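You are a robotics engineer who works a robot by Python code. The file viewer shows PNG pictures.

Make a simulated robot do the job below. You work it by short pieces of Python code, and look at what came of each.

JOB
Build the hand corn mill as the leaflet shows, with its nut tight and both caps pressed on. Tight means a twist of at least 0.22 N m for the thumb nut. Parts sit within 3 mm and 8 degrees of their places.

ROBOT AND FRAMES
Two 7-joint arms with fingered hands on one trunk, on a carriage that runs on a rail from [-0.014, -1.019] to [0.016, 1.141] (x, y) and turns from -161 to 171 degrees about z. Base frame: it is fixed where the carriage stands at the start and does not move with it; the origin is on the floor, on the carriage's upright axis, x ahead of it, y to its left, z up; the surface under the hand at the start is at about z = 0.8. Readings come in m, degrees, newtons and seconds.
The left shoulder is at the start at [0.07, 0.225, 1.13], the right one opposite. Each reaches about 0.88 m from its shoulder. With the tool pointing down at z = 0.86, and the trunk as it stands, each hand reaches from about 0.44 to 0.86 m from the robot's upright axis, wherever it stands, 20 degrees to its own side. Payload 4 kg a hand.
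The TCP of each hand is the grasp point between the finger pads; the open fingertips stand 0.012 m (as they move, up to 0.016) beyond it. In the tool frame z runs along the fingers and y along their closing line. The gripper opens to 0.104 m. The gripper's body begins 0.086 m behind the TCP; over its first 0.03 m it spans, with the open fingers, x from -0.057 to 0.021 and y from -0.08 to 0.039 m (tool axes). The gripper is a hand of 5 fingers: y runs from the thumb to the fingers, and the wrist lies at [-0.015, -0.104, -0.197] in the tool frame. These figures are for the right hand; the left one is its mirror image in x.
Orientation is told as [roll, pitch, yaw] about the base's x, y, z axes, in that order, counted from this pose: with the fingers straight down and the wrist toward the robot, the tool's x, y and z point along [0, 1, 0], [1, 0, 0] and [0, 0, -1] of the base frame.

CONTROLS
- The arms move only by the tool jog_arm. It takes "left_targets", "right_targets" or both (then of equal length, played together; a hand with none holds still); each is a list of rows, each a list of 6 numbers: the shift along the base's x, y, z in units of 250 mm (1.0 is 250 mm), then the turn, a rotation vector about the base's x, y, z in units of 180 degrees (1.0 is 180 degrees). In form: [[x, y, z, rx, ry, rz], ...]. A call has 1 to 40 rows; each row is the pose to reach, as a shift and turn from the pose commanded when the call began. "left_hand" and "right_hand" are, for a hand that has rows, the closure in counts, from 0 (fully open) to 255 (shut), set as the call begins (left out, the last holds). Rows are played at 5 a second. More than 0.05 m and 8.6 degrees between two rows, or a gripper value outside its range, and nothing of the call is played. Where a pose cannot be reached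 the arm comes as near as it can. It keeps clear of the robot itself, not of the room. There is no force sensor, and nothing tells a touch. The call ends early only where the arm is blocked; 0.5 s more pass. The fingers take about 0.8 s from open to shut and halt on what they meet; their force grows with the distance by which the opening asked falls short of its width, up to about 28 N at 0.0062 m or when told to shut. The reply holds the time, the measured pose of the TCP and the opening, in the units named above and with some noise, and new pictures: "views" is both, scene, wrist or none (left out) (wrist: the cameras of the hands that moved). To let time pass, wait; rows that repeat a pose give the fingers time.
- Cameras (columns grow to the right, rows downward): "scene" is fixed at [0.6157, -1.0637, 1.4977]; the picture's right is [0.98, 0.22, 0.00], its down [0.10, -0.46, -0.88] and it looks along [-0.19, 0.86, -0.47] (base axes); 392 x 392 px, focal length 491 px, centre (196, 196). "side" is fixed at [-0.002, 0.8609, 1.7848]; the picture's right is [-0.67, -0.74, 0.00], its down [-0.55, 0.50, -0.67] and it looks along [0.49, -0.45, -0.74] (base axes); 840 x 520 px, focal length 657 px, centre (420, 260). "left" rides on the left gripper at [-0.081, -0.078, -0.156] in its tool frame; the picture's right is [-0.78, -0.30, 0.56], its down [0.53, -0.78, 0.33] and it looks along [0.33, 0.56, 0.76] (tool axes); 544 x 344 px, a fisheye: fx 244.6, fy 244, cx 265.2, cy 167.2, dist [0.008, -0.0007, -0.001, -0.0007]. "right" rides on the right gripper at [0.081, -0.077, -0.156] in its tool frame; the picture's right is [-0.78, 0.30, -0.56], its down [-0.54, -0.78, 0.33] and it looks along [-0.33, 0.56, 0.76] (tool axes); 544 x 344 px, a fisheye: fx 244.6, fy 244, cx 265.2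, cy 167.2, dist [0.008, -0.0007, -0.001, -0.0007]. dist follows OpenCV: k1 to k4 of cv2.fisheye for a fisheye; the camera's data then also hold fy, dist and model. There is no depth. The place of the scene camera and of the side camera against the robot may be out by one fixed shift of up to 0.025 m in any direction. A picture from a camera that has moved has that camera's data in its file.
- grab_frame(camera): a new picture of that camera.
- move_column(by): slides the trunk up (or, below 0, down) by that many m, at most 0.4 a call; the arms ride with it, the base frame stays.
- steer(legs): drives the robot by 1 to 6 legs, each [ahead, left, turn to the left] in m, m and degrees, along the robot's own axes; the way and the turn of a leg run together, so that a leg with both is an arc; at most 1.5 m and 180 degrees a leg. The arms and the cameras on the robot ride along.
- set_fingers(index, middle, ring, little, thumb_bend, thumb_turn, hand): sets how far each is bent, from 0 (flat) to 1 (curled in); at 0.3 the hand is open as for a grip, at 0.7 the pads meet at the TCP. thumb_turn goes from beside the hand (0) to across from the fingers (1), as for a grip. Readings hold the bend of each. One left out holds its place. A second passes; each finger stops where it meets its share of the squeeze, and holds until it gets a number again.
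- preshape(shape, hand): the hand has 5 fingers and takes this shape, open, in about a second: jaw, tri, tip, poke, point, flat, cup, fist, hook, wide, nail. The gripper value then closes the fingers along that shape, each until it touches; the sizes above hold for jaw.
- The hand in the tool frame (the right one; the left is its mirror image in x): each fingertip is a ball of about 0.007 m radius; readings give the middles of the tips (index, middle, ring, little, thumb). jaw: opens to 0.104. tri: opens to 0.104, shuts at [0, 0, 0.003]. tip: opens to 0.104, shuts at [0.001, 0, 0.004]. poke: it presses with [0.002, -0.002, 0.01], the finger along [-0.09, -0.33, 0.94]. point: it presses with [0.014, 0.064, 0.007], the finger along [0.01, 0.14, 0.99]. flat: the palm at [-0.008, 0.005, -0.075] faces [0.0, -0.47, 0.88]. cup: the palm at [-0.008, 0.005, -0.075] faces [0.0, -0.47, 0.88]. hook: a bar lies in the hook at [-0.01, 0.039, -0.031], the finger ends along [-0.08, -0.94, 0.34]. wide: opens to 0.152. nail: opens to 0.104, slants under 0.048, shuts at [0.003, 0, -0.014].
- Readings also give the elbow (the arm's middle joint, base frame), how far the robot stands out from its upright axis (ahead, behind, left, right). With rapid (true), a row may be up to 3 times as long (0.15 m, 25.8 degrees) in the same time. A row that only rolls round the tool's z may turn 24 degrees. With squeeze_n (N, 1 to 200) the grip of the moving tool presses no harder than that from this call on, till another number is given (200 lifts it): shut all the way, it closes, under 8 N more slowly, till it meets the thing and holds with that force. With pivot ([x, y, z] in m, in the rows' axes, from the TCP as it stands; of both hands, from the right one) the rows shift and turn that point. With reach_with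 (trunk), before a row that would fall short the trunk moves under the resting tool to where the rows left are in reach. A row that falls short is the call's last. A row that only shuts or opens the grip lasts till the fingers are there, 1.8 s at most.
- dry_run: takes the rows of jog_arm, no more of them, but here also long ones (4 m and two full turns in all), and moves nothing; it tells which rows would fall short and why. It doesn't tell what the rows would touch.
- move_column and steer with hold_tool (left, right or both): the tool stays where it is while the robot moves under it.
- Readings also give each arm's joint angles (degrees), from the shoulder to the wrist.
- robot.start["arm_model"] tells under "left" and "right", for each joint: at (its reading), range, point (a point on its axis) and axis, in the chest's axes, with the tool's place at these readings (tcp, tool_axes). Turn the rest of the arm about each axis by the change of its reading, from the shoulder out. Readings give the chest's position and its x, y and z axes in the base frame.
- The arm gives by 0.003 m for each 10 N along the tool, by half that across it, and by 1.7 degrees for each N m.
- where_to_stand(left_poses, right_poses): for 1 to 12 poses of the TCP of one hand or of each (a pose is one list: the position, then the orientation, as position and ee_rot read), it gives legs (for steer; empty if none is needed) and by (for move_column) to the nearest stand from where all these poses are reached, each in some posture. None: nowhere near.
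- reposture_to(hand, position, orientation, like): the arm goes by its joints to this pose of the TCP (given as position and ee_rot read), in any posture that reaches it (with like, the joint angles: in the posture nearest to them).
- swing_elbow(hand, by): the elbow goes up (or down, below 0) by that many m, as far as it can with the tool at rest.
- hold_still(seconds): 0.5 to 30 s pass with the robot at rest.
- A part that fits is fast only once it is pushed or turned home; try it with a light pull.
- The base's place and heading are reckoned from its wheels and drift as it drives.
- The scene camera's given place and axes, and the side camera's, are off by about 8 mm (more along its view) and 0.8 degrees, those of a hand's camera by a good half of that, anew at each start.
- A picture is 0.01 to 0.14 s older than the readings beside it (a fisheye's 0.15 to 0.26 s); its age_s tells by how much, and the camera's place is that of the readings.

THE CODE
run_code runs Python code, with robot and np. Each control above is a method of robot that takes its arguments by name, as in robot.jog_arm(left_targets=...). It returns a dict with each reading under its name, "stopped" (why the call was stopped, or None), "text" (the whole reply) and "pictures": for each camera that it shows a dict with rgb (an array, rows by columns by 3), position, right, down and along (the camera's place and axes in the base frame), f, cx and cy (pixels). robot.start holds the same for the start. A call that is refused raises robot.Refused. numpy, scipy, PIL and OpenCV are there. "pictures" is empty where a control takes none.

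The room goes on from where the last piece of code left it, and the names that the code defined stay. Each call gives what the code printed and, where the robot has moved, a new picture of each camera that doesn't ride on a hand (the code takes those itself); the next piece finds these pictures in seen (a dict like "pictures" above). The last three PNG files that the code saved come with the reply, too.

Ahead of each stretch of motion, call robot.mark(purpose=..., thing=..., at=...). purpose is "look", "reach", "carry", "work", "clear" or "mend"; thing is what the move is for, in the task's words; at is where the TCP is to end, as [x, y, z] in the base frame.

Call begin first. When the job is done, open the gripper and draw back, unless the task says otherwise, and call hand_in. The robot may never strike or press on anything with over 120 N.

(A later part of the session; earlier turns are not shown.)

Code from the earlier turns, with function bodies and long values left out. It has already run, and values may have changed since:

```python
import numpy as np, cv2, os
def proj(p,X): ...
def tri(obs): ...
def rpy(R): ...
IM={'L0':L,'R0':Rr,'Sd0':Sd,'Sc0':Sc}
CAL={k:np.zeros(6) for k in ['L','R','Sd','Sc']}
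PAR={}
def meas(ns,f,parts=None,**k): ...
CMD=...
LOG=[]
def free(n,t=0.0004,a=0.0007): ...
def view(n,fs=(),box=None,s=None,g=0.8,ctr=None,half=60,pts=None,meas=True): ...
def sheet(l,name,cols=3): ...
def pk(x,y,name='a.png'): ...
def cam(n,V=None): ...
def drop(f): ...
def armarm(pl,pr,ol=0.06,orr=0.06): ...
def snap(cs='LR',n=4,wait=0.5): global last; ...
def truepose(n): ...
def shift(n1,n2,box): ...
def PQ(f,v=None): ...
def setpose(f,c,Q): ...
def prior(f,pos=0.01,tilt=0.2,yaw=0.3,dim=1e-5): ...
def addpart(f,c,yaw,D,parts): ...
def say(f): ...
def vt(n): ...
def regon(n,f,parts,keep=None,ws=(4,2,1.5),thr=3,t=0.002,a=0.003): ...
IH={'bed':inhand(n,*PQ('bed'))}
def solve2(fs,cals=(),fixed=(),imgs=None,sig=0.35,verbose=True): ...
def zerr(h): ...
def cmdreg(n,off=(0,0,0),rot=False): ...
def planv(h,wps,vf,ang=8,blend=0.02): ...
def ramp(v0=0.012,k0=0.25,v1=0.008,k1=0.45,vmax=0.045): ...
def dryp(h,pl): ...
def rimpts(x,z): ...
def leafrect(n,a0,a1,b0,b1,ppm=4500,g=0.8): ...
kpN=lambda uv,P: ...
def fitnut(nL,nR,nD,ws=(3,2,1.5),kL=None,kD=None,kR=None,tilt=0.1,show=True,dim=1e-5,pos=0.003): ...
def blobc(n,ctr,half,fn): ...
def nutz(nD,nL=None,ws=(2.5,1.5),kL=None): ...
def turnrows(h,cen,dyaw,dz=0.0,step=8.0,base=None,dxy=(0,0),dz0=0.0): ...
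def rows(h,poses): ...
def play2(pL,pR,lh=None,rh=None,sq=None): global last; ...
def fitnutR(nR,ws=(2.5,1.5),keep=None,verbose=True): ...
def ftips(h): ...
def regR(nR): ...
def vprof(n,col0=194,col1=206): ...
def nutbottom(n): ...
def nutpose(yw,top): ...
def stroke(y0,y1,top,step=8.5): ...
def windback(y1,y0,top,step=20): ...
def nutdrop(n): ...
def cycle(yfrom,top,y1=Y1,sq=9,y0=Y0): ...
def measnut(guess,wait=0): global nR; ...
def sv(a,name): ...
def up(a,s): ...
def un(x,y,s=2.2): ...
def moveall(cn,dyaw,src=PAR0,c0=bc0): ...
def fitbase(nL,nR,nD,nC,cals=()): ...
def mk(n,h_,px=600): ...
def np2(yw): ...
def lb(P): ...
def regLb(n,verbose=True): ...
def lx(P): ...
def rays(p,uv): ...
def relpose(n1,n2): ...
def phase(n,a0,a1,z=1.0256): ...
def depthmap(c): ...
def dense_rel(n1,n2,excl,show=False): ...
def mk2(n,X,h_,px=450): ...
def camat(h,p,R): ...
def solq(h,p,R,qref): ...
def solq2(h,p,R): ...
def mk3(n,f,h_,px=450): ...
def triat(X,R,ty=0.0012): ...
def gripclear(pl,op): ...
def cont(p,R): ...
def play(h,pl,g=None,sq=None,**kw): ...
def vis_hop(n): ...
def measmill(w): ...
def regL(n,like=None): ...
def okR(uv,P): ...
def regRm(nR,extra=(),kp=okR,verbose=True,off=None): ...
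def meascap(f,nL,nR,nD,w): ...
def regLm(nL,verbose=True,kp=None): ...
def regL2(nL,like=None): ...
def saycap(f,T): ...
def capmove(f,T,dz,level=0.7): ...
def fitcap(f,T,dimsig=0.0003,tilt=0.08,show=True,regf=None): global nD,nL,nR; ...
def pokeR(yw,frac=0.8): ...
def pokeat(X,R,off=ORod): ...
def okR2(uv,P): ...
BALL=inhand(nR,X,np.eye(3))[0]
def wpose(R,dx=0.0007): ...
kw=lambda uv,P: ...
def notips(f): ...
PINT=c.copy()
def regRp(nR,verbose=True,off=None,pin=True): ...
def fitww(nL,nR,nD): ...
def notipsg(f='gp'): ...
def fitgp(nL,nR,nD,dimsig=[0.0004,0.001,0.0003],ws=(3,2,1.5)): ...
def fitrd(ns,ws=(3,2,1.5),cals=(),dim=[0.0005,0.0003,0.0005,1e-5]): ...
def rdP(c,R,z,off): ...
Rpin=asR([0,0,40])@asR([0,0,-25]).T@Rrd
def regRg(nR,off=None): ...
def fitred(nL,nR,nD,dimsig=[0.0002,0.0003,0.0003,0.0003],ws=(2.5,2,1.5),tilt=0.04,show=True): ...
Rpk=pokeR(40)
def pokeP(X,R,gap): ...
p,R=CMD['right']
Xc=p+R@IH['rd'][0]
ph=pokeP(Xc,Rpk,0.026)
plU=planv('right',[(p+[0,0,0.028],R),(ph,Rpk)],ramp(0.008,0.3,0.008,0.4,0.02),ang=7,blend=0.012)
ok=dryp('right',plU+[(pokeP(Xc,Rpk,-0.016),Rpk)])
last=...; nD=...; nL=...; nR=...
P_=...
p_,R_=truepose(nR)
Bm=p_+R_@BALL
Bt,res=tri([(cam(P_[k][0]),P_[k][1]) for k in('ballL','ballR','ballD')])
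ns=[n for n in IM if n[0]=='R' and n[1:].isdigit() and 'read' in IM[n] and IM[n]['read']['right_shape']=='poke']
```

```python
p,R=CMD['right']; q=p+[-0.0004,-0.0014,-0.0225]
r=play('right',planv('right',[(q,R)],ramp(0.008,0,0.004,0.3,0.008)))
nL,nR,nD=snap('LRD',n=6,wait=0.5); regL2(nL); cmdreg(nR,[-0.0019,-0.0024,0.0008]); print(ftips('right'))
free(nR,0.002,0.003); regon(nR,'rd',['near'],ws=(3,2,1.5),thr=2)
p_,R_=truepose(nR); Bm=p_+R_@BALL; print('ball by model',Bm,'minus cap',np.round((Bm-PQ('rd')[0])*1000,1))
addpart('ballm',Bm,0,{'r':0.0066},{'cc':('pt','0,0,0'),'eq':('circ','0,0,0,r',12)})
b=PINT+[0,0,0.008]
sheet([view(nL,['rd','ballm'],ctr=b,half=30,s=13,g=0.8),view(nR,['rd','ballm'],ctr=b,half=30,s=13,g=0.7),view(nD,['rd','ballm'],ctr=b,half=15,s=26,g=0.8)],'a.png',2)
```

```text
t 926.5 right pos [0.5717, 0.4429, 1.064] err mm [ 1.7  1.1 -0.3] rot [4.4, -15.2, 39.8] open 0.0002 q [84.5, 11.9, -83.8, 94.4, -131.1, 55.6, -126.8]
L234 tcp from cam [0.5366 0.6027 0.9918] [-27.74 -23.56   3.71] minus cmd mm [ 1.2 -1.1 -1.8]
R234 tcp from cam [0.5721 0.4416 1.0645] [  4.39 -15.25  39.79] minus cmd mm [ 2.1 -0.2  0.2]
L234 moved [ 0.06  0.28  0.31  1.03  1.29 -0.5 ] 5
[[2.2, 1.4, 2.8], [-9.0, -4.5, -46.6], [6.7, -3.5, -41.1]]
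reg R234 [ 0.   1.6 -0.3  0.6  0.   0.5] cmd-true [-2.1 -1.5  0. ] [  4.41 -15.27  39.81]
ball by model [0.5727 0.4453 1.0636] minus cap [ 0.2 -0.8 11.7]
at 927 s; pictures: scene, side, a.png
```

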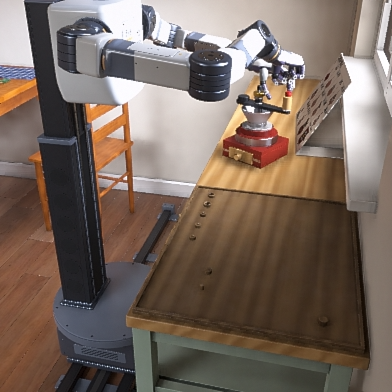

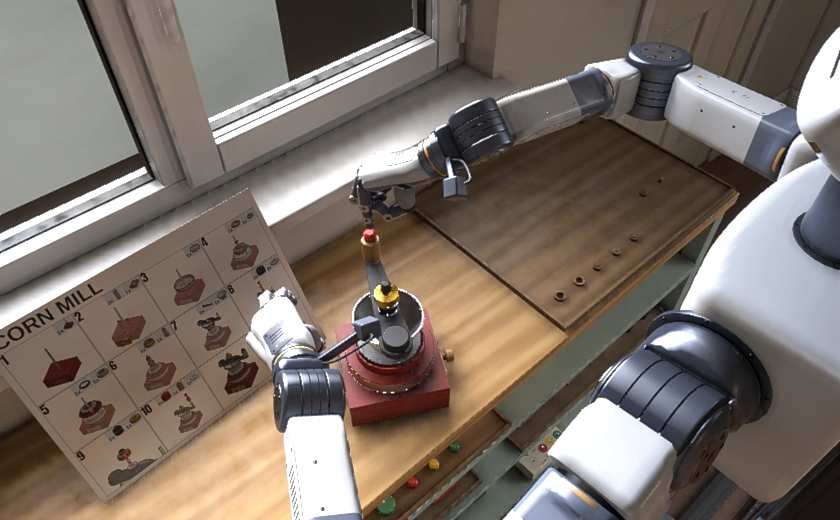

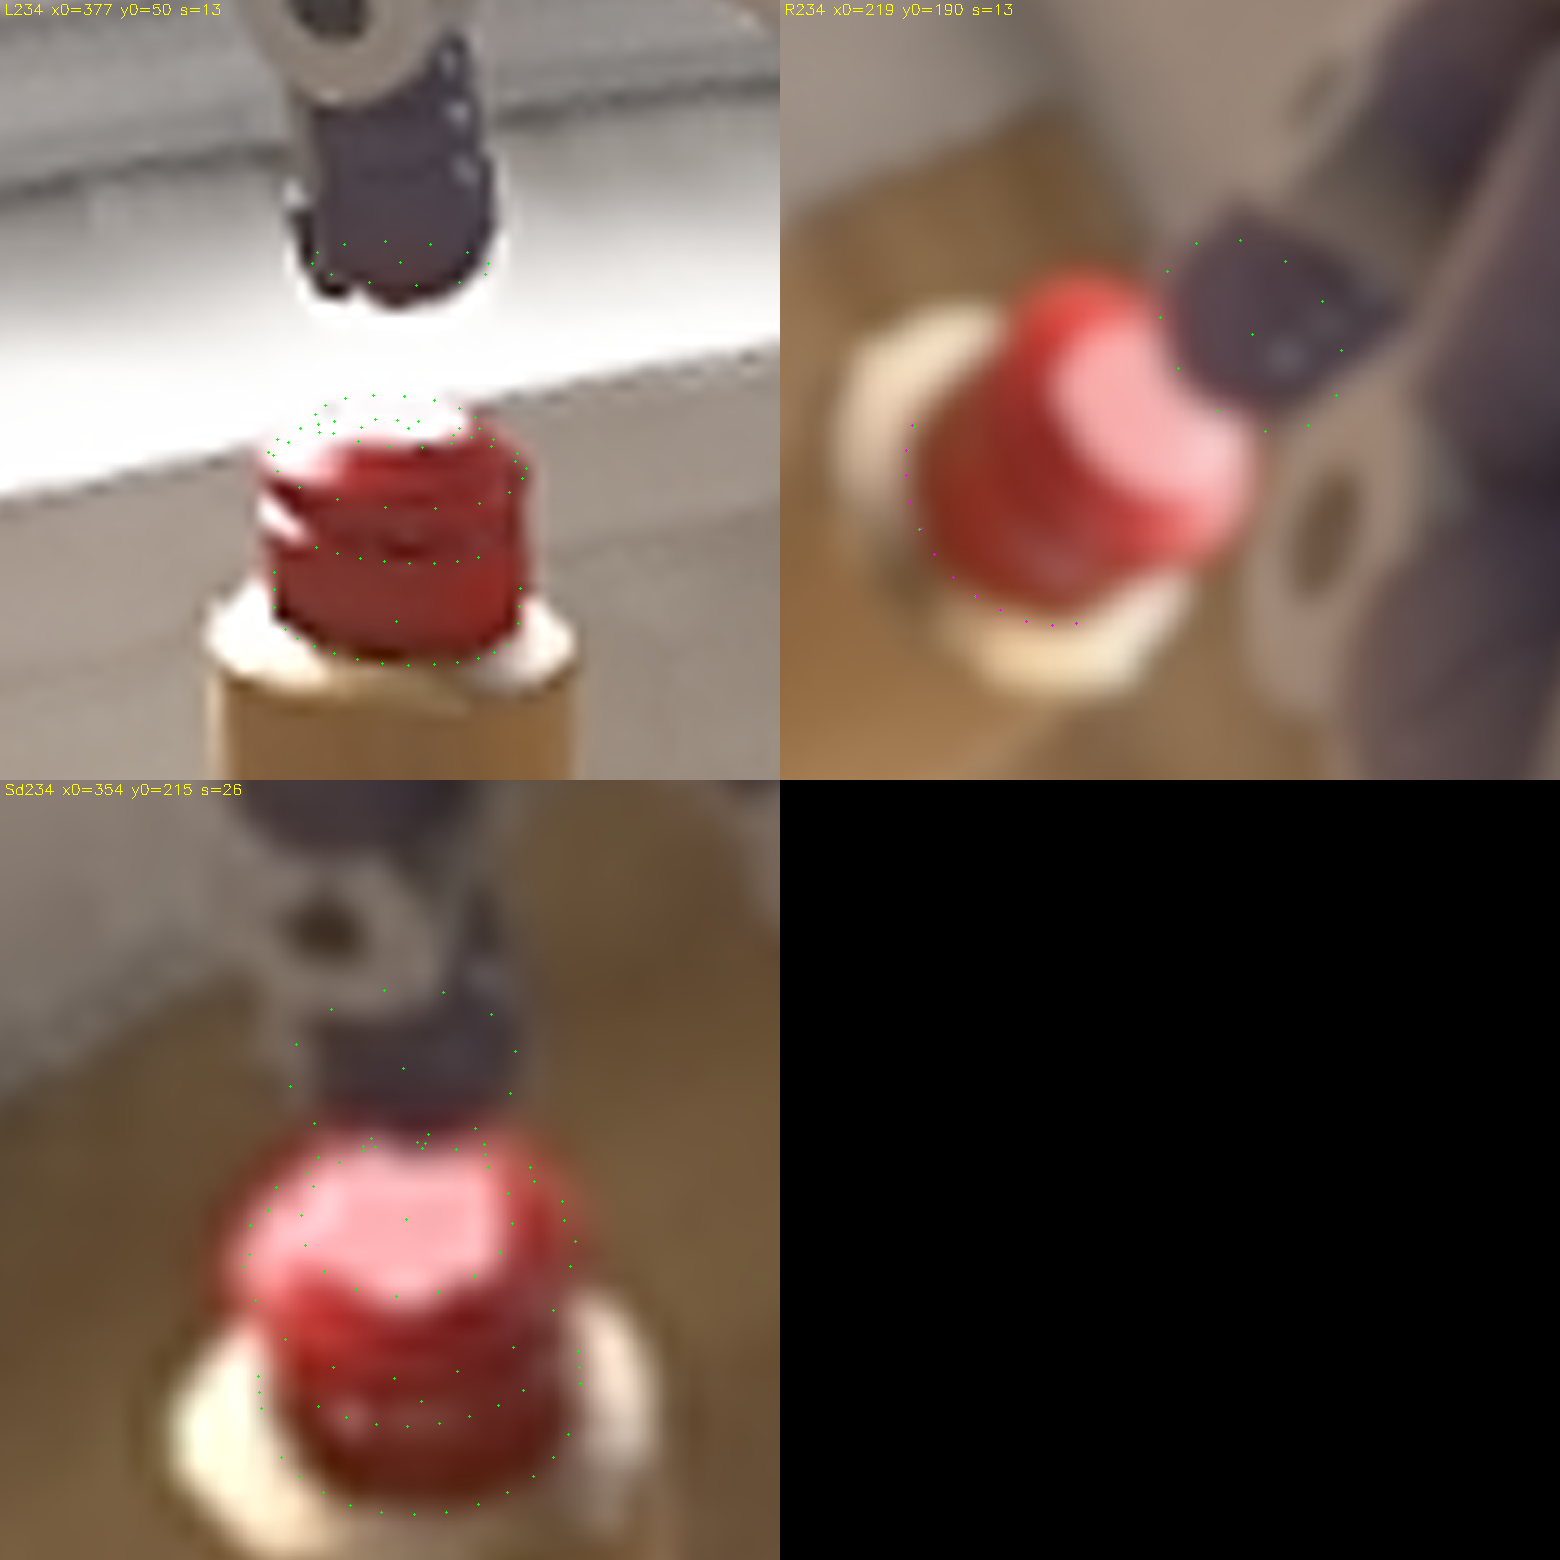

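```python
p,R=CMD['right']; p0press=p.copy(); n0L,n0D=nL,nD
robot.mark(purpose='work',thing='red cap',at=list(np.round(p+[0,0,-0.02],4)))
r=play('right',[(p+[-0.0002,0.0003,-d],R) for d in(0.004,0.007,0.0095,0.012)])
def watch():
    global nL,nR,nD
    nL,nR,nD=snap('LRD',n=4,wait=0)
    for nm,bx in(('grip',(392,95,424,140)),('cap',(396,82,418,104)),('blackcap',(428,130,460,165)),('cw',(410,245,485,335)),('hop',(350,185,400,260)),('base',(315,235,365,340)),('sill',(215,85,290,125))):
        print(nm,shift(n0L,nL,bx),end='; ')
    print(); print('D base',shift(n0D,nD,(345,385,450,425)),'D cap',shift(n0D,nD,(360,232,382,262)),'D nut',shift(n0D,nD,(370,280,402,312)))
    print('zerr',zerr('right'),ftips('right'))
    b=PINT+[0,0,-0.01]
    sheet([view(nL,['rd','gp','crk'],ctr=b,half=60,s=7,g=0.8),view(nR,[],ctr=PINT,half=30,s=14,g=0.7)],'a.png',2)
watch()
```

```text
t 928.3 right pos [0.5715, 0.4415, 1.0551] err mm [ 1.7 -0.6  2.8] rot [4.4, -15.5, 39.7] open 0.0002 q [83.5, 12.0, -84.4, 94.5, -132.7, 54.9, -126.1]
L235 tcp from cam [0.5365 0.6026 0.9919] [-27.73 -23.58   3.7 ] minus cmd mm [ 1.1 -1.2 -1.8]
R235 tcp from cam [0.5706 0.4407 1.0545] [  4.47 -15.52  39.64] minus cmd mm [ 0.8 -1.5  2.2]
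grip (array([-0.5 ,  0.48]), 0.973); cap (array([-0.53,  0.78]), 0.911); blackcap (array([-0.67,  0.22]), 0.961); cw (array([-0.66, -0.04]), 0.986); hop (array([-0.45,  0.18]), 0.957); base (array([-0.31,  0.29]), 0.98); sill (array([-0.07,  0.14]), 0.986); 
D base (array([ 0.02, -0.01]), 0.999) D cap (array([0.11, 0.3 ]), 0.873) D nut (array([0.06, 0.01]), 0.987)
zerr 0.00276300442439692 [[2.8, -0.1, 2.7], [-9.0, -4.5, -46.6], [6.7, -3.5, -41.1]]
at 928 s; pictures: scene, side, a.png
```

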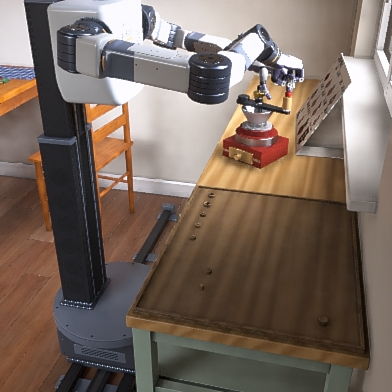

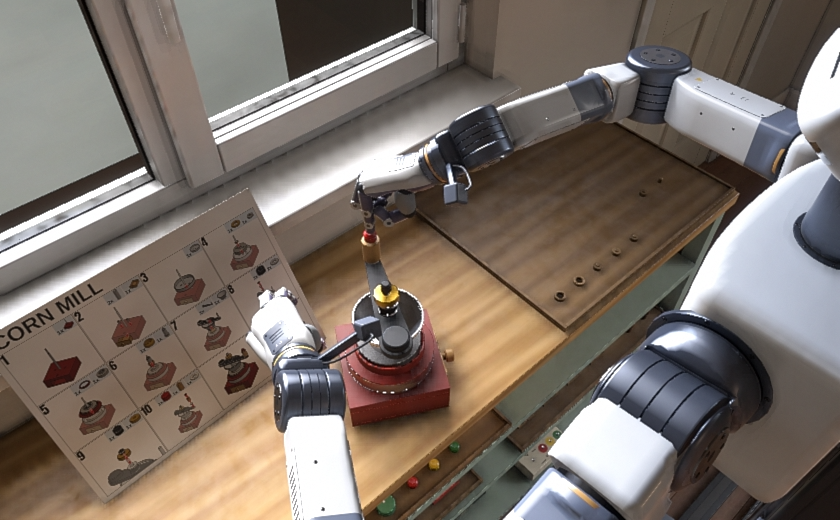

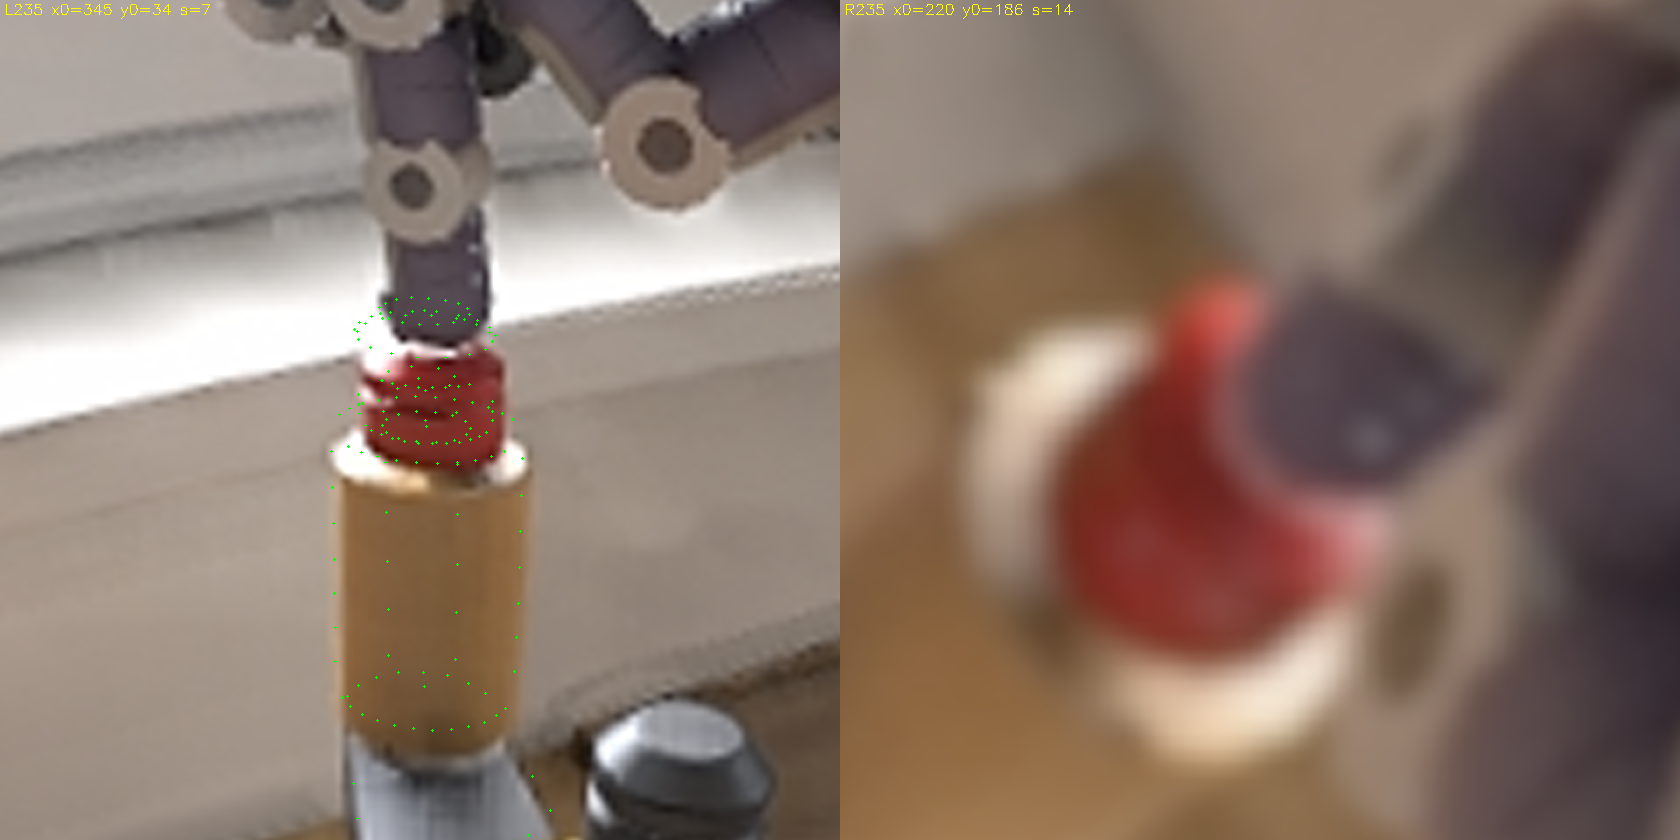

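```python
p=p0press
r=play('right',[(p+[-0.0004,0.0006,-d],R) for d in(0.0145,0.017)])
watch()
sD=shift(n0D,nD,(370,280,402,312))[0]; sL=shift(n0L,nL,(392,95,424,140))[0]
if np.linalg.norm(sD)<0.8 and np.linalg.norm(sL)<2.5 and zerr('right')>0.005:
    r=play('right',[(p+[-0.0006,0.0008,-d],R) for d in(0.019,0.0212)])
    watch()
```

```text
t 928.8 right pos [0.5711, 0.4411, 1.0546] err mm [ 1.5 -1.3  7.3] rot [4.4, -15.8, 39.6] open 0.0002 q [83.3, 12.1, -84.4, 94.7, -133.2, 54.8, -125.8]
L236 tcp from cam [0.5366 0.6014 0.9937] [-27.77 -23.62   3.75] minus cmd mm [ 1.2 -2.4  0. ]
R236 tcp from cam [0.5705 0.4409 1.0534] [  4.38 -15.84  39.7 ] minus cmd mm [ 0.9 -1.6  6. ]
grip (array([-0.57,  0.6 ]), 0.975); cap (array([-0.59,  0.9 ]), 0.901); blackcap (array([-0.93,  0.17]), 0.96); cw (array([-0.9 , -0.06]), 0.986); hop (array([-0.66,  0.22]), 0.96); base (array([-0.48,  0.21]), 0.977); sill (array([-0.18,  0.16]), 0.984); 
D base (array([0.07, 0.  ]), 0.997) D cap (array([0.14, 0.34]), 0.855) D nut (array([0.09, 0.01]), 0.979)
zerr 0.007263004424396868 [[1.4, 1.4, 2.8], [-9.0, -4.5, -46.6], [6.7, -3.5, -41.1]]
t 929.4 right pos [0.5708, 0.4417, 1.0556] err mm [ 1.4 -0.9 12.5] rot [4.5, -16.1, 39.6] open 0.0002 q [83.1, 12.1, -84.5, 94.5, -133.7, 54.4, -125.7]
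L237 tcp from cam [0.5351 0.6039 0.9936] [-27.68 -23.63   3.74] minus cmd mm [-0.3  0.2 -0. ]
R237 tcp from cam [0.5716 0.4404 1.0541] [  4.43 -16.25  39.68] minus cmd mm [ 2.2 -2.2 10.9]
grip (array([-1.19,  1.12]), 0.968); cap (array([-1.19,  1.48]), 0.878); blackcap (array([-1.68,  0.21]), 0.966); cw (array([-1.42, -0.65]), 0.976); hop (array([-1.08,  0.12]), 0.972); base (array([-0.86,  0.14]), 0.98); sill (array([-0.29,  0.21]), 0.972); 
D base (array([ 0.23, -0.01]), 0.987) D cap (array([-0.19,  0.31]), 0.846) D nut (array([ 0.04, -0.02]), 0.947)
zerr 0.012463004424397184 [[1.4, 1.4, 2.8], [-9.0, -4.5, -46.6], [6.7, -3.5, -41.1]]
at 929 s; pictures: scene, side, a.png
```

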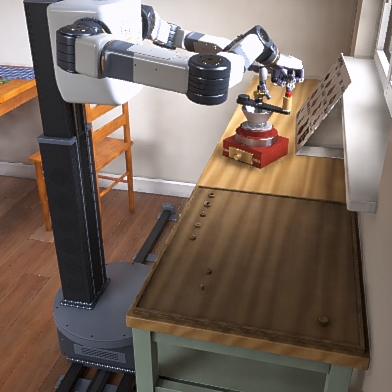

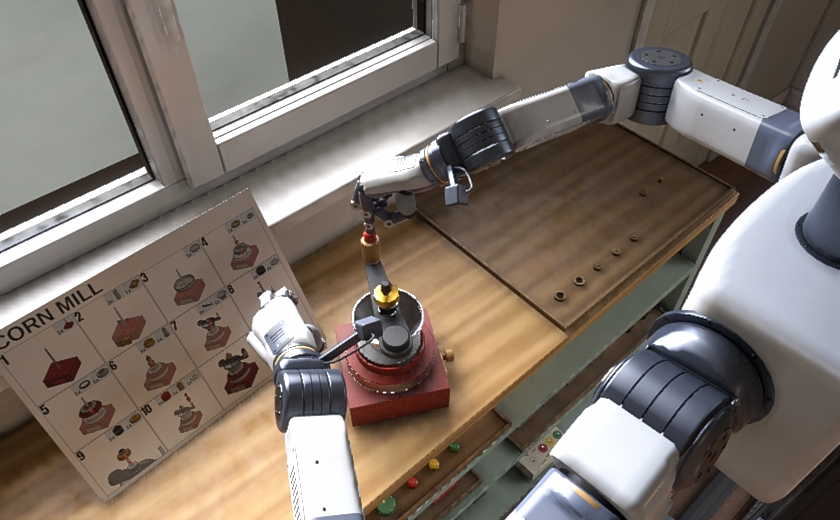

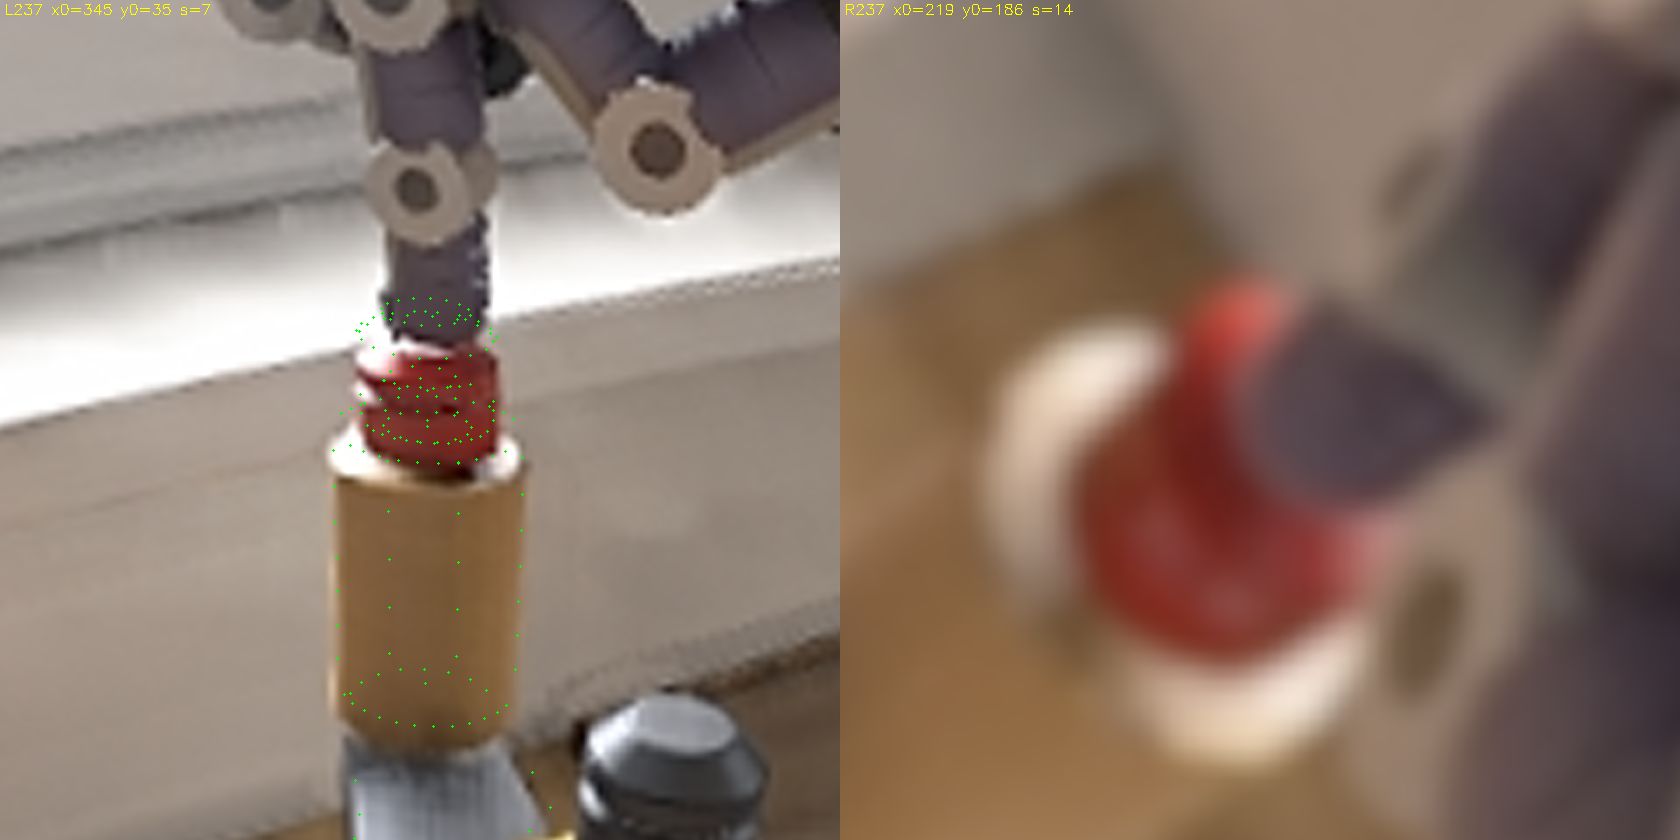

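```python
p,R=CMD['right']
r=play('right',[(p,R),(p,R)])
pt=np.array([0.5727,0.4437,1.0262]); pu=pt+[0,0,0.054]
plU=planv('right',[(p0press+[0,0,0.002],R),(pu,Rpin)],ramp(0.005,0.25,0.008,0.4,0.012),ang=6,blend=0.006)
for x in plU: print(np.round(x[0],4),np.round(rpy(x[1]),1))
robot.mark(purpose='clear',thing='red cap',at=list(np.round(pu,4)))
r=play('right',plU)
robot.mark(purpose='reach',thing='red cap',at=list(np.round(pt,4)))
last=robot.preshape(shape='nail',hand='right')
nL,nR,nD=snap('LRD',n=6,wait=0.5); regL2(nL); cmdreg(nR,[-0.0014,-0.0018,0.0004]); print(ftips('right'))
for nm,bx in(('grip',(392,105,424,140)),('cap',(396,84,418,104)),('blackcap',(428,130,460,165)),('cw',(410,245,485,335)),('hop',(350,185,400,260)),('base',(315,235,365,340)),('sill',(215,85,290,125))):
    print(nm,shift('L233',nL,bx),end='; ')
b=PINT+[0,0,0.0]; drop('rd'); drop('gp')
sheet([view('L233',['rd'],ctr=b,half=30,s=13,g=0.8),view(nL,['rd'],ctr=b,half=30,s=13,g=0.8),view(nR,['rd'],ctr=b,half=40,s=10,g=0.7),view(nD,['rd'],ctr=b,half=20,s=20,g=0.8)],'a.png',2)
```

```text
t 930.0 right pos [0.5704, 0.4418, 1.0556] err mm [ 1.  -0.8 12.5] rot [4.4, -16.2, 39.7] open 0.0002 q [83.1, 12.1, -84.5, 94.6, -133.7, 54.4, -125.6]
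[0.5695 0.4424 1.0484] [  4.3 -15.4  39.4]
[0.5697 0.4422 1.0549] [  4.3 -15.4  39.4]
[0.5699 0.442  1.0632] [  4.3 -15.3  39.4]
[0.5708 0.4424 1.0702] [  4.2 -11.1  39.6]
[0.5717 0.443  1.0752] [ 4.1 -5.6 39.8]
[0.5727 0.4437 1.0802] [ 4.  0. 40.]
t 931.7 right pos [0.5738, 0.4438, 1.0811] err mm [1.1 0.1 0.9] rot [4.1, -0.1, 40.2] open 0.0002 q [90.9, 4.6, -82.6, 80.1, -110.0, 65.4, -140.1]
L238 tcp from cam [0.5375 0.604  0.9929] [-27.79 -23.55   3.73] minus cmd mm [ 2.1  0.2 -0.7]
R238 tcp from cam [0.574  0.4429 1.08  ] [ 4.16 -0.14 40.17] minus cmd mm [ 1.3 -0.8 -0.2]
L238 moved [-0.1   0.84  0.31 -0.28  0.63 -2.02] 5
[[0.0, 58.5, 1.5], [-9.2, -3.3, -46.7], [0.6, -59.9, 2.4]]
grip (array([-0.78,  0.38]), 0.984); cap (array([-0.96,  0.39]), 0.971); blackcap (array([0.02, 0.11]), 0.988); cw (array([ 0.3 , -0.57]), 0.985); hop (array([-0.02,  0.21]), 0.921); base (array([-0.01,  0.01]), 0.993); sill (array([-0.01,  0.04]), 0.993);
at 933 s; pictures: scene, side, a.png
```

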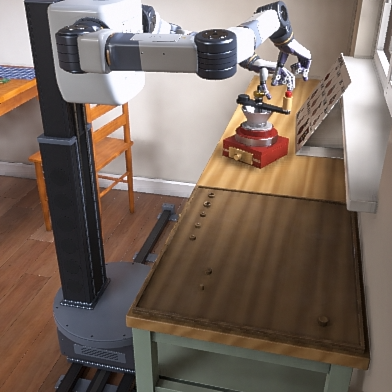

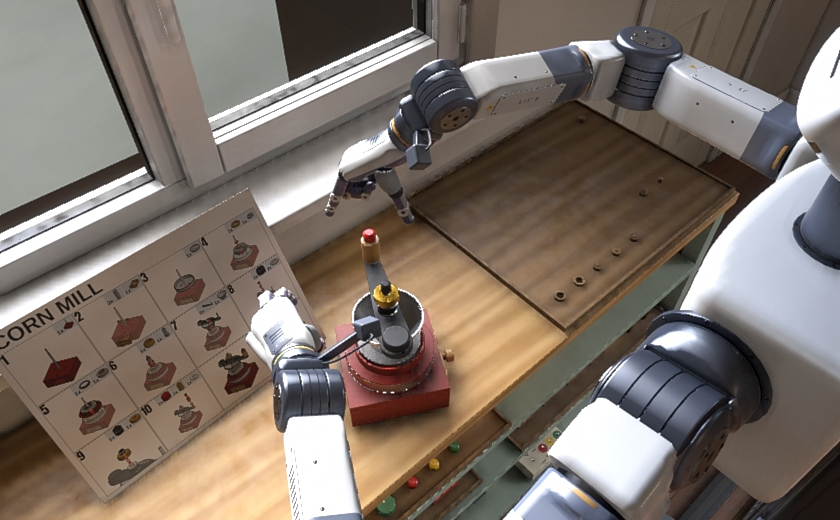

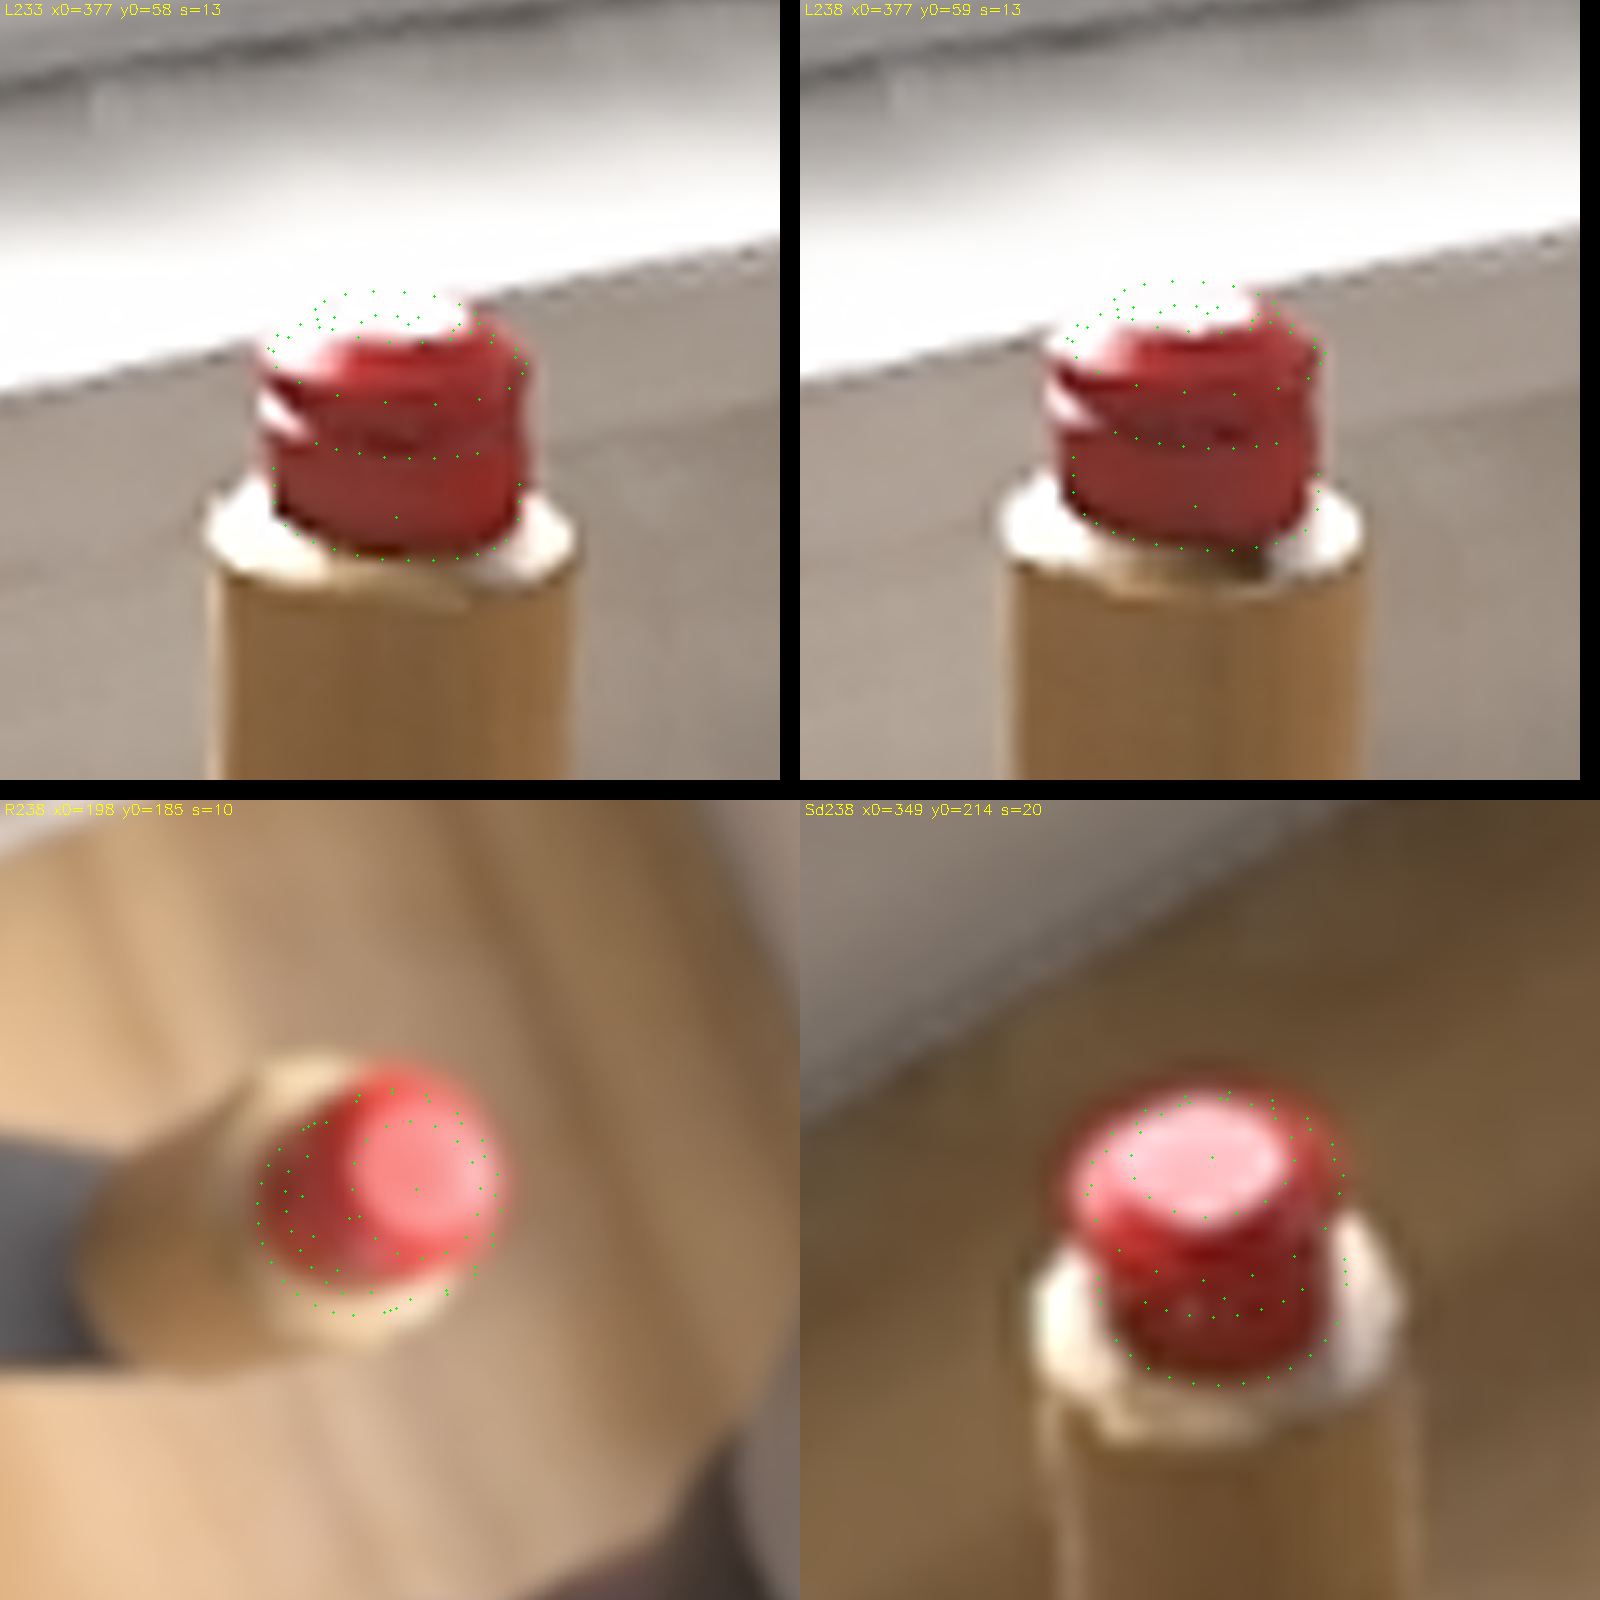

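```python
prior('rd',0.002,0.02,1e-5,1e-5); free(nR,0.003,0.003); CAL[nR][:3]+=[0,-0.001,0]
for w in(3.5,2,1.5):
    drop('rd'); meas([nL],'rd',['near','gr','sil'],w=min(w,2),thr=2); meas([nR],'rd',['shf','near'],w=w,thr=2); meas([nD],'rd',['ftop','near'],w=min(w,1.5),thr=2)
    solve2(['rd'],[nR],imgs=[nL,nR,nD],verbose=(w==1.5))
say('rd'); off=IM[nR]['cmd'][0]-truepose(nR)[0]; print('cmd-true',np.round(off*1000,1))
c=PQ('rd')[0]; pt2=c-[0,0,0.0105]-Rpin@np.array([0.0028,-0.0008,-0.0145])+off; pt2[2]=1.0262; print(pt2,pt)
if np.linalg.norm(pt2-pt)<0.004:
    r=play('right',planv('right',[(pt2+[0,0,0.02],Rpin),(pt2,Rpin)],ramp(0.008,0.1,0.005,0.3,0.011),blend=0.006),g=160)
    print(ftips('right'),zerr('right'))
    robot.mark(purpose='work',thing='red cap',at=list(np.round(pt2+[0,0,0.006],4)))
    r=play('right',[CMD['right']],g=255,sq=3); print(ftips('right'),zerr('right'))
    nL,nR=snap('LR',n=4,wait=0); nA=nL; nAR=nR
    v1_=view(nL,[],box=(377,59,437,119),s=13,g=0.8)
    r=play('right',[(pt2+[0,0,d],Rpin) for d in(0.002,0.004,0.006,0.006)]); print(ftips('right'),zerr('right'))
    nL,nR=snap('LR',n=4,wait=0)
    print('grip',shift('L238',nL,(392,105,424,140)),'cap',shift('L238',nL,(400,88,414,103)))
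    sheet([v1_,view(nL,[],box=(377,59,437,119),s=13,g=0.8),view(nAR,[],box=(235,180,295,240),s=13,g=0.7),view(nR,[],box=(235,180,295,240),s=13,g=0.7)],'a.png',2)
```

```text
calR238 [-0.3  1.4 -0.   0.4 -0.   0.1] +- [0.9 0.7 1.4 2.9 2.9 3. ]
rd [ 572.9  446.9 1051.8  -21.5  -13.8   -0. ] +- [ 0.3  0.2  0.2 12.7 14.2  0. ]
{('L238', 'rd'): (25, 0.18), ('R238', 'rd'): (22, 0.14), ('Sd238', 'rd'): (28, 0.08)}
rd c [0.5729 0.4469 1.0518] from rod mm [ 93.3 -45. ] axis deg [-0.8  1.2] yaw -0.0 {'r': np.float64(9.4), 'h': np.float64(15.7), 'rt': np.float64(6.2), 'g': np.float64(7.6)}
cmd-true [-1.  -0.7  0.2]
[0.5737 0.4454 1.0262] [0.5727 0.4437 1.0262]
t 934.9 right pos [0.5742, 0.4461, 1.0254] err mm [ 0.5  0.7 -0.8] rot [4.3, -0.1, 40.2] open 0.0383 q [86.4, 4.6, -86.1, 80.3, -114.4, 61.1, -138.4]
[[1.4, 26.2, -13.8], [-9.1, -3.4, -48.0], [1.0, -26.7, -15.0]] -0.0007999999999999119
t 937.1 right pos [0.5745, 0.4463, 1.0256] err mm [ 0.8  0.9 -0.6] rot [4.1, 0.0, 40.1] open 0.0172 q [86.4, 4.6, -86.1, 80.2, -114.3, 61.2, -138.4]
[[3.0, 11.6, -13.9], [-8.9, -4.5, -53.4], [2.3, -20.3, -14.6]] -0.0005999999999999339
L239 tcp from cam [0.5377 0.604  0.9928] [-27.8  -23.54   3.73] minus cmd mm [ 2.3  0.3 -0.9]
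R239 tcp from cam [0.5749 0.4461 1.0257] [ 4.09 -0.09 40.2 ] minus cmd mm [ 1.2  0.7 -0.5]
t 938.2 right pos [0.5744, 0.4445, 1.0308] err mm [ 0.7 -0.9 -1.4] rot [4.1, -0.1, 40.1] open 0.015 q [86.8, 4.6, -85.9, 80.3, -114.0, 61.5, -138.6]
[[3.1, 10.9, -13.3], [-8.9, -4.5, -53.4], [2.7, -18.9, -15.5]] -0.0014000000000000679
L240 tcp from cam [0.5375 0.6039 0.9929] [-27.8  -23.55   3.73] minus cmd mm [ 2.1  0.2 -0.7]
R240 tcp from cam [0.5744 0.4459 1.0308] [ 4.19 -0.09 40.24] minus cmd mm [ 0.7  0.5 -1.4]
grip (array([ 2.27, -0.52]), 0.979) cap (array([ 1.05, -0.83]), 0.882)
at 938 s; pictures: scene, side, a.png
```

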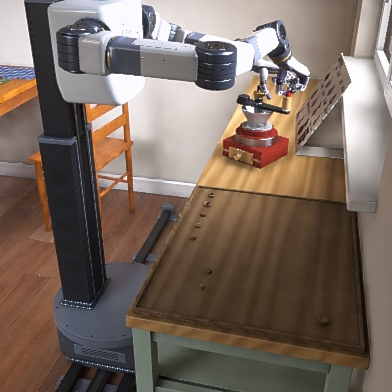

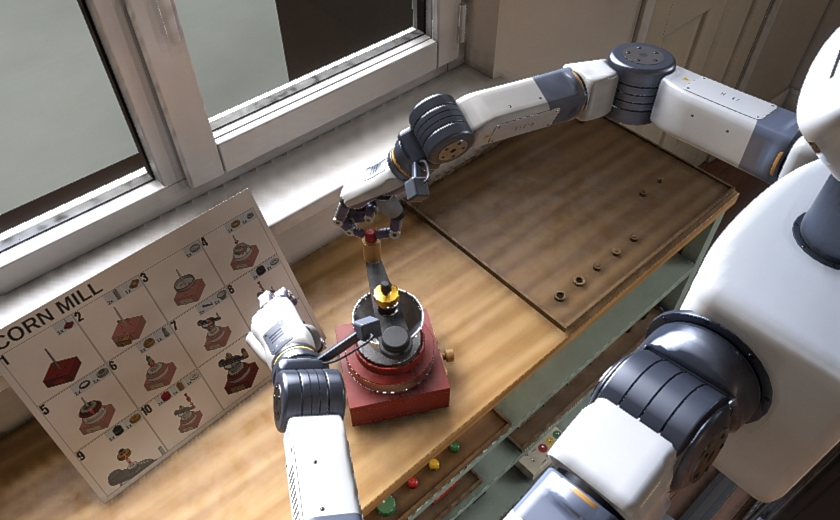

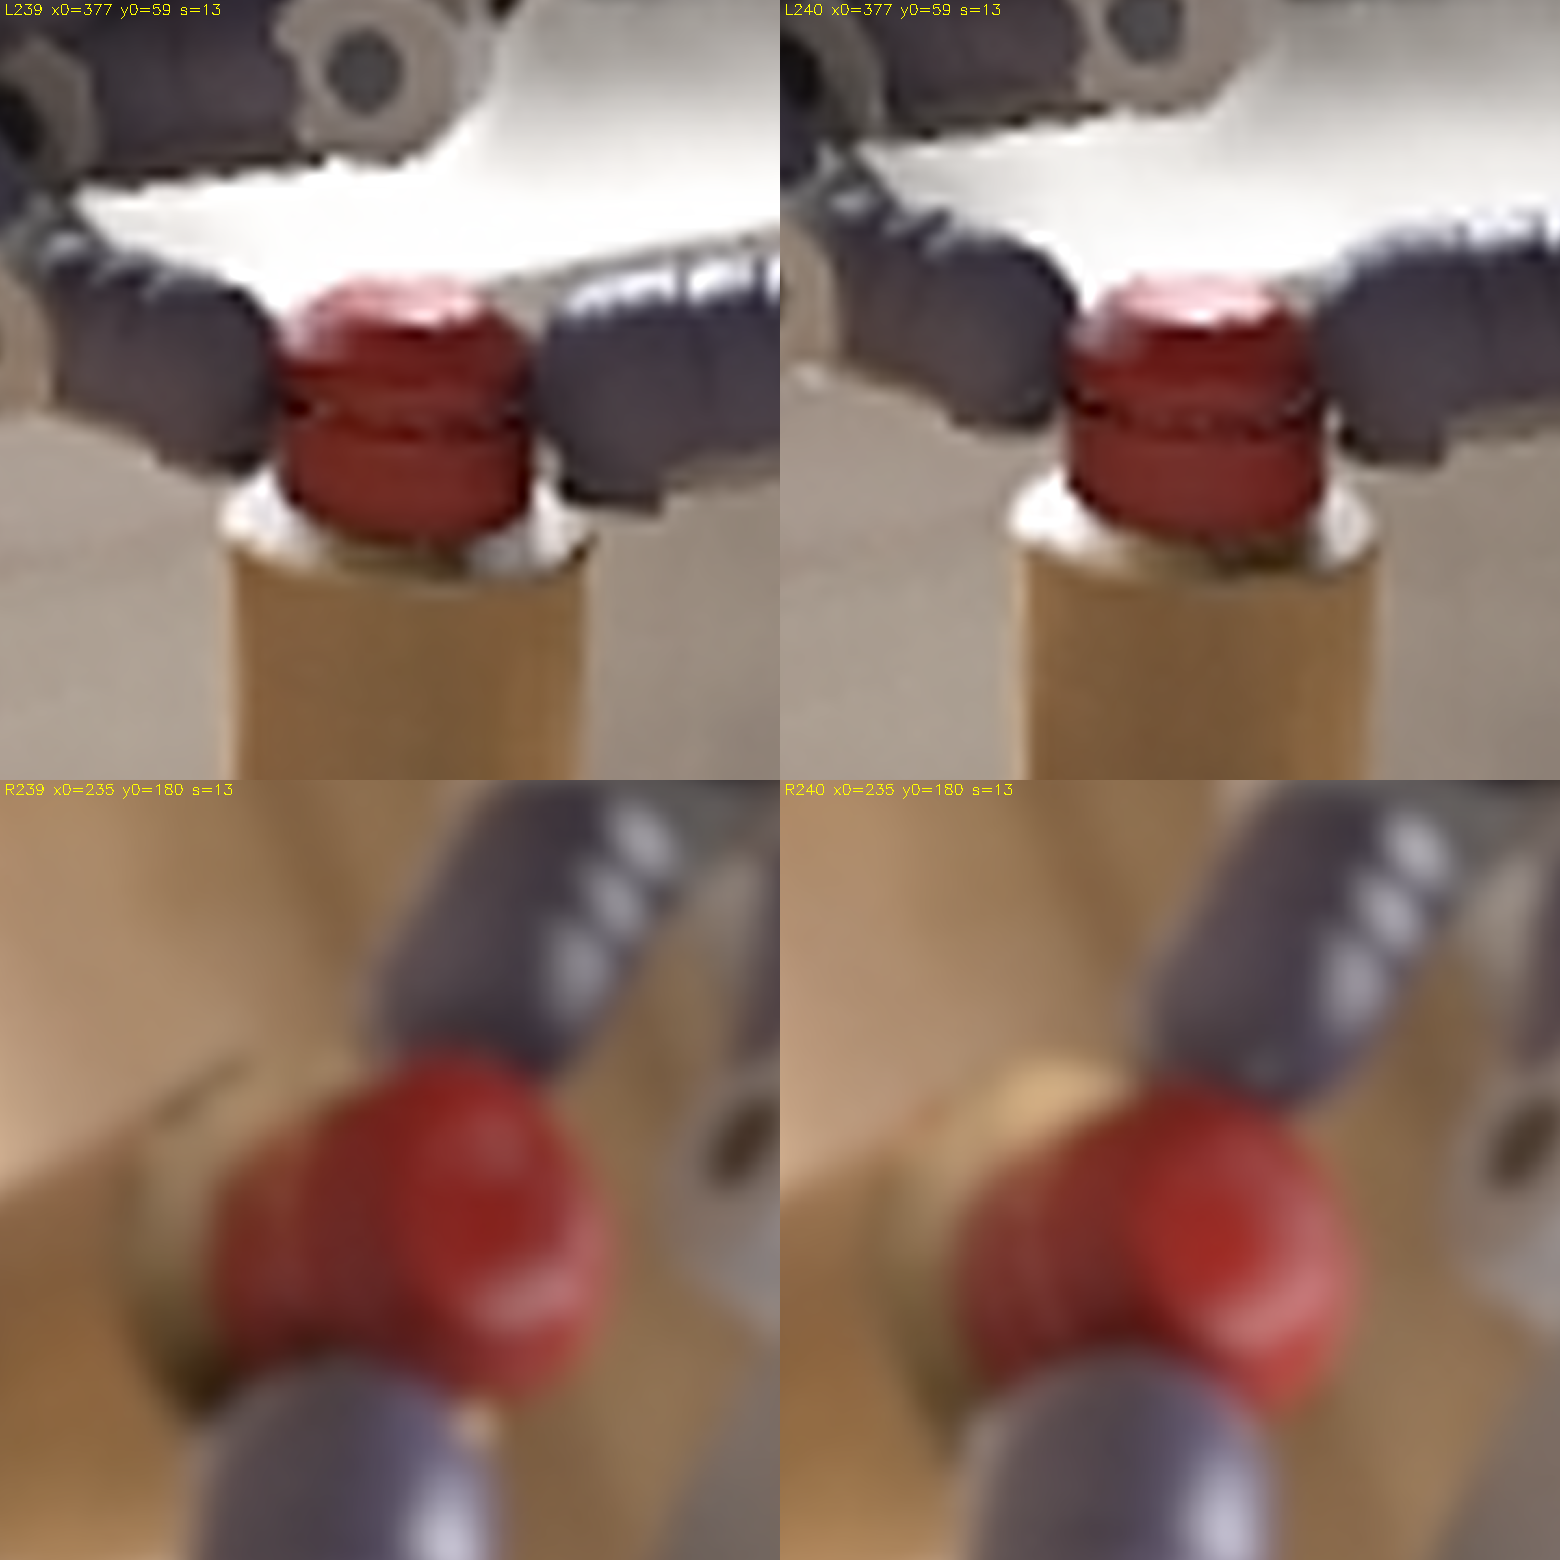

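```python
p,R=CMD['right']; pu=p+[0,0,0.06]
robot.mark(purpose='clear',thing='red cap',at=list(np.round(pu,4)))
r=play('right',[CMD['right']]+planv('right',[(pu,R)],ramp(0.008,0.3,0.012,0.4,0.02)),g=150,sq=200)
nL,nR,nD,nC=snap('LRDC',n=10,wait=0.5); regL2(nL); cmdreg(nR,[-0.001,-0.001,0.0002])
for nm,bx in(('grip',(392,105,424,140)),('cap',(396,84,418,104)),('blackcap',(428,130,460,165)),('cw',(410,245,485,335)),('hop',(350,185,400,260)),('base',(315,235,365,340)),('sill',(215,85,290,125))):
    print(nm,shift('L238',nL,bx),end='; ')
sheet([view(nL,[],box=(284,40,544,344),s=3,g=0.8),view(nR,[],box=(0,60,300,344),s=3,g=0.8),view(nD,[],box=(310,210,480,440),s=4,g=0.8),view(nC,[],box=(205,75,315,180),s=8,g=0.8)],'a.png',2)
```

```text
t 940.6 right pos [0.5746, 0.4445, 1.0915] err mm [ 0.9 -0.9 -0.7] rot [4.1, -0.1, 40.1] open 0.0435 q [92.1, 4.2, -82.4, 79.3, -108.6, 65.9, -140.5]
L241 tcp from cam [0.5375 0.604  0.9929] [-27.8  -23.55   3.73] minus cmd mm [ 2.1  0.2 -0.7]
R241 tcp from cam [0.5759 0.4441 1.0903] [ 4.14 -0.13 40.14] minus cmd mm [ 2.2 -1.2 -1.9]
L241 moved [ 0.13 -0.02  0.88  1.64  2.42  0.14] 5
grip (array([ 2.08, -0.57]), 0.974); cap (array([ 2.04, -0.46]), 0.967); blackcap (array([ 0.01, -0.09]), 0.994); cw (array([-1.07,  1.46]), 0.958); hop (array([0.02, 0.08]), 0.959); base (array([-0.02,  0.05]), 0.992); sill (array([-0.01, -0.01]), 0.999);
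at 941 s; pictures: scene, side, a.png
```

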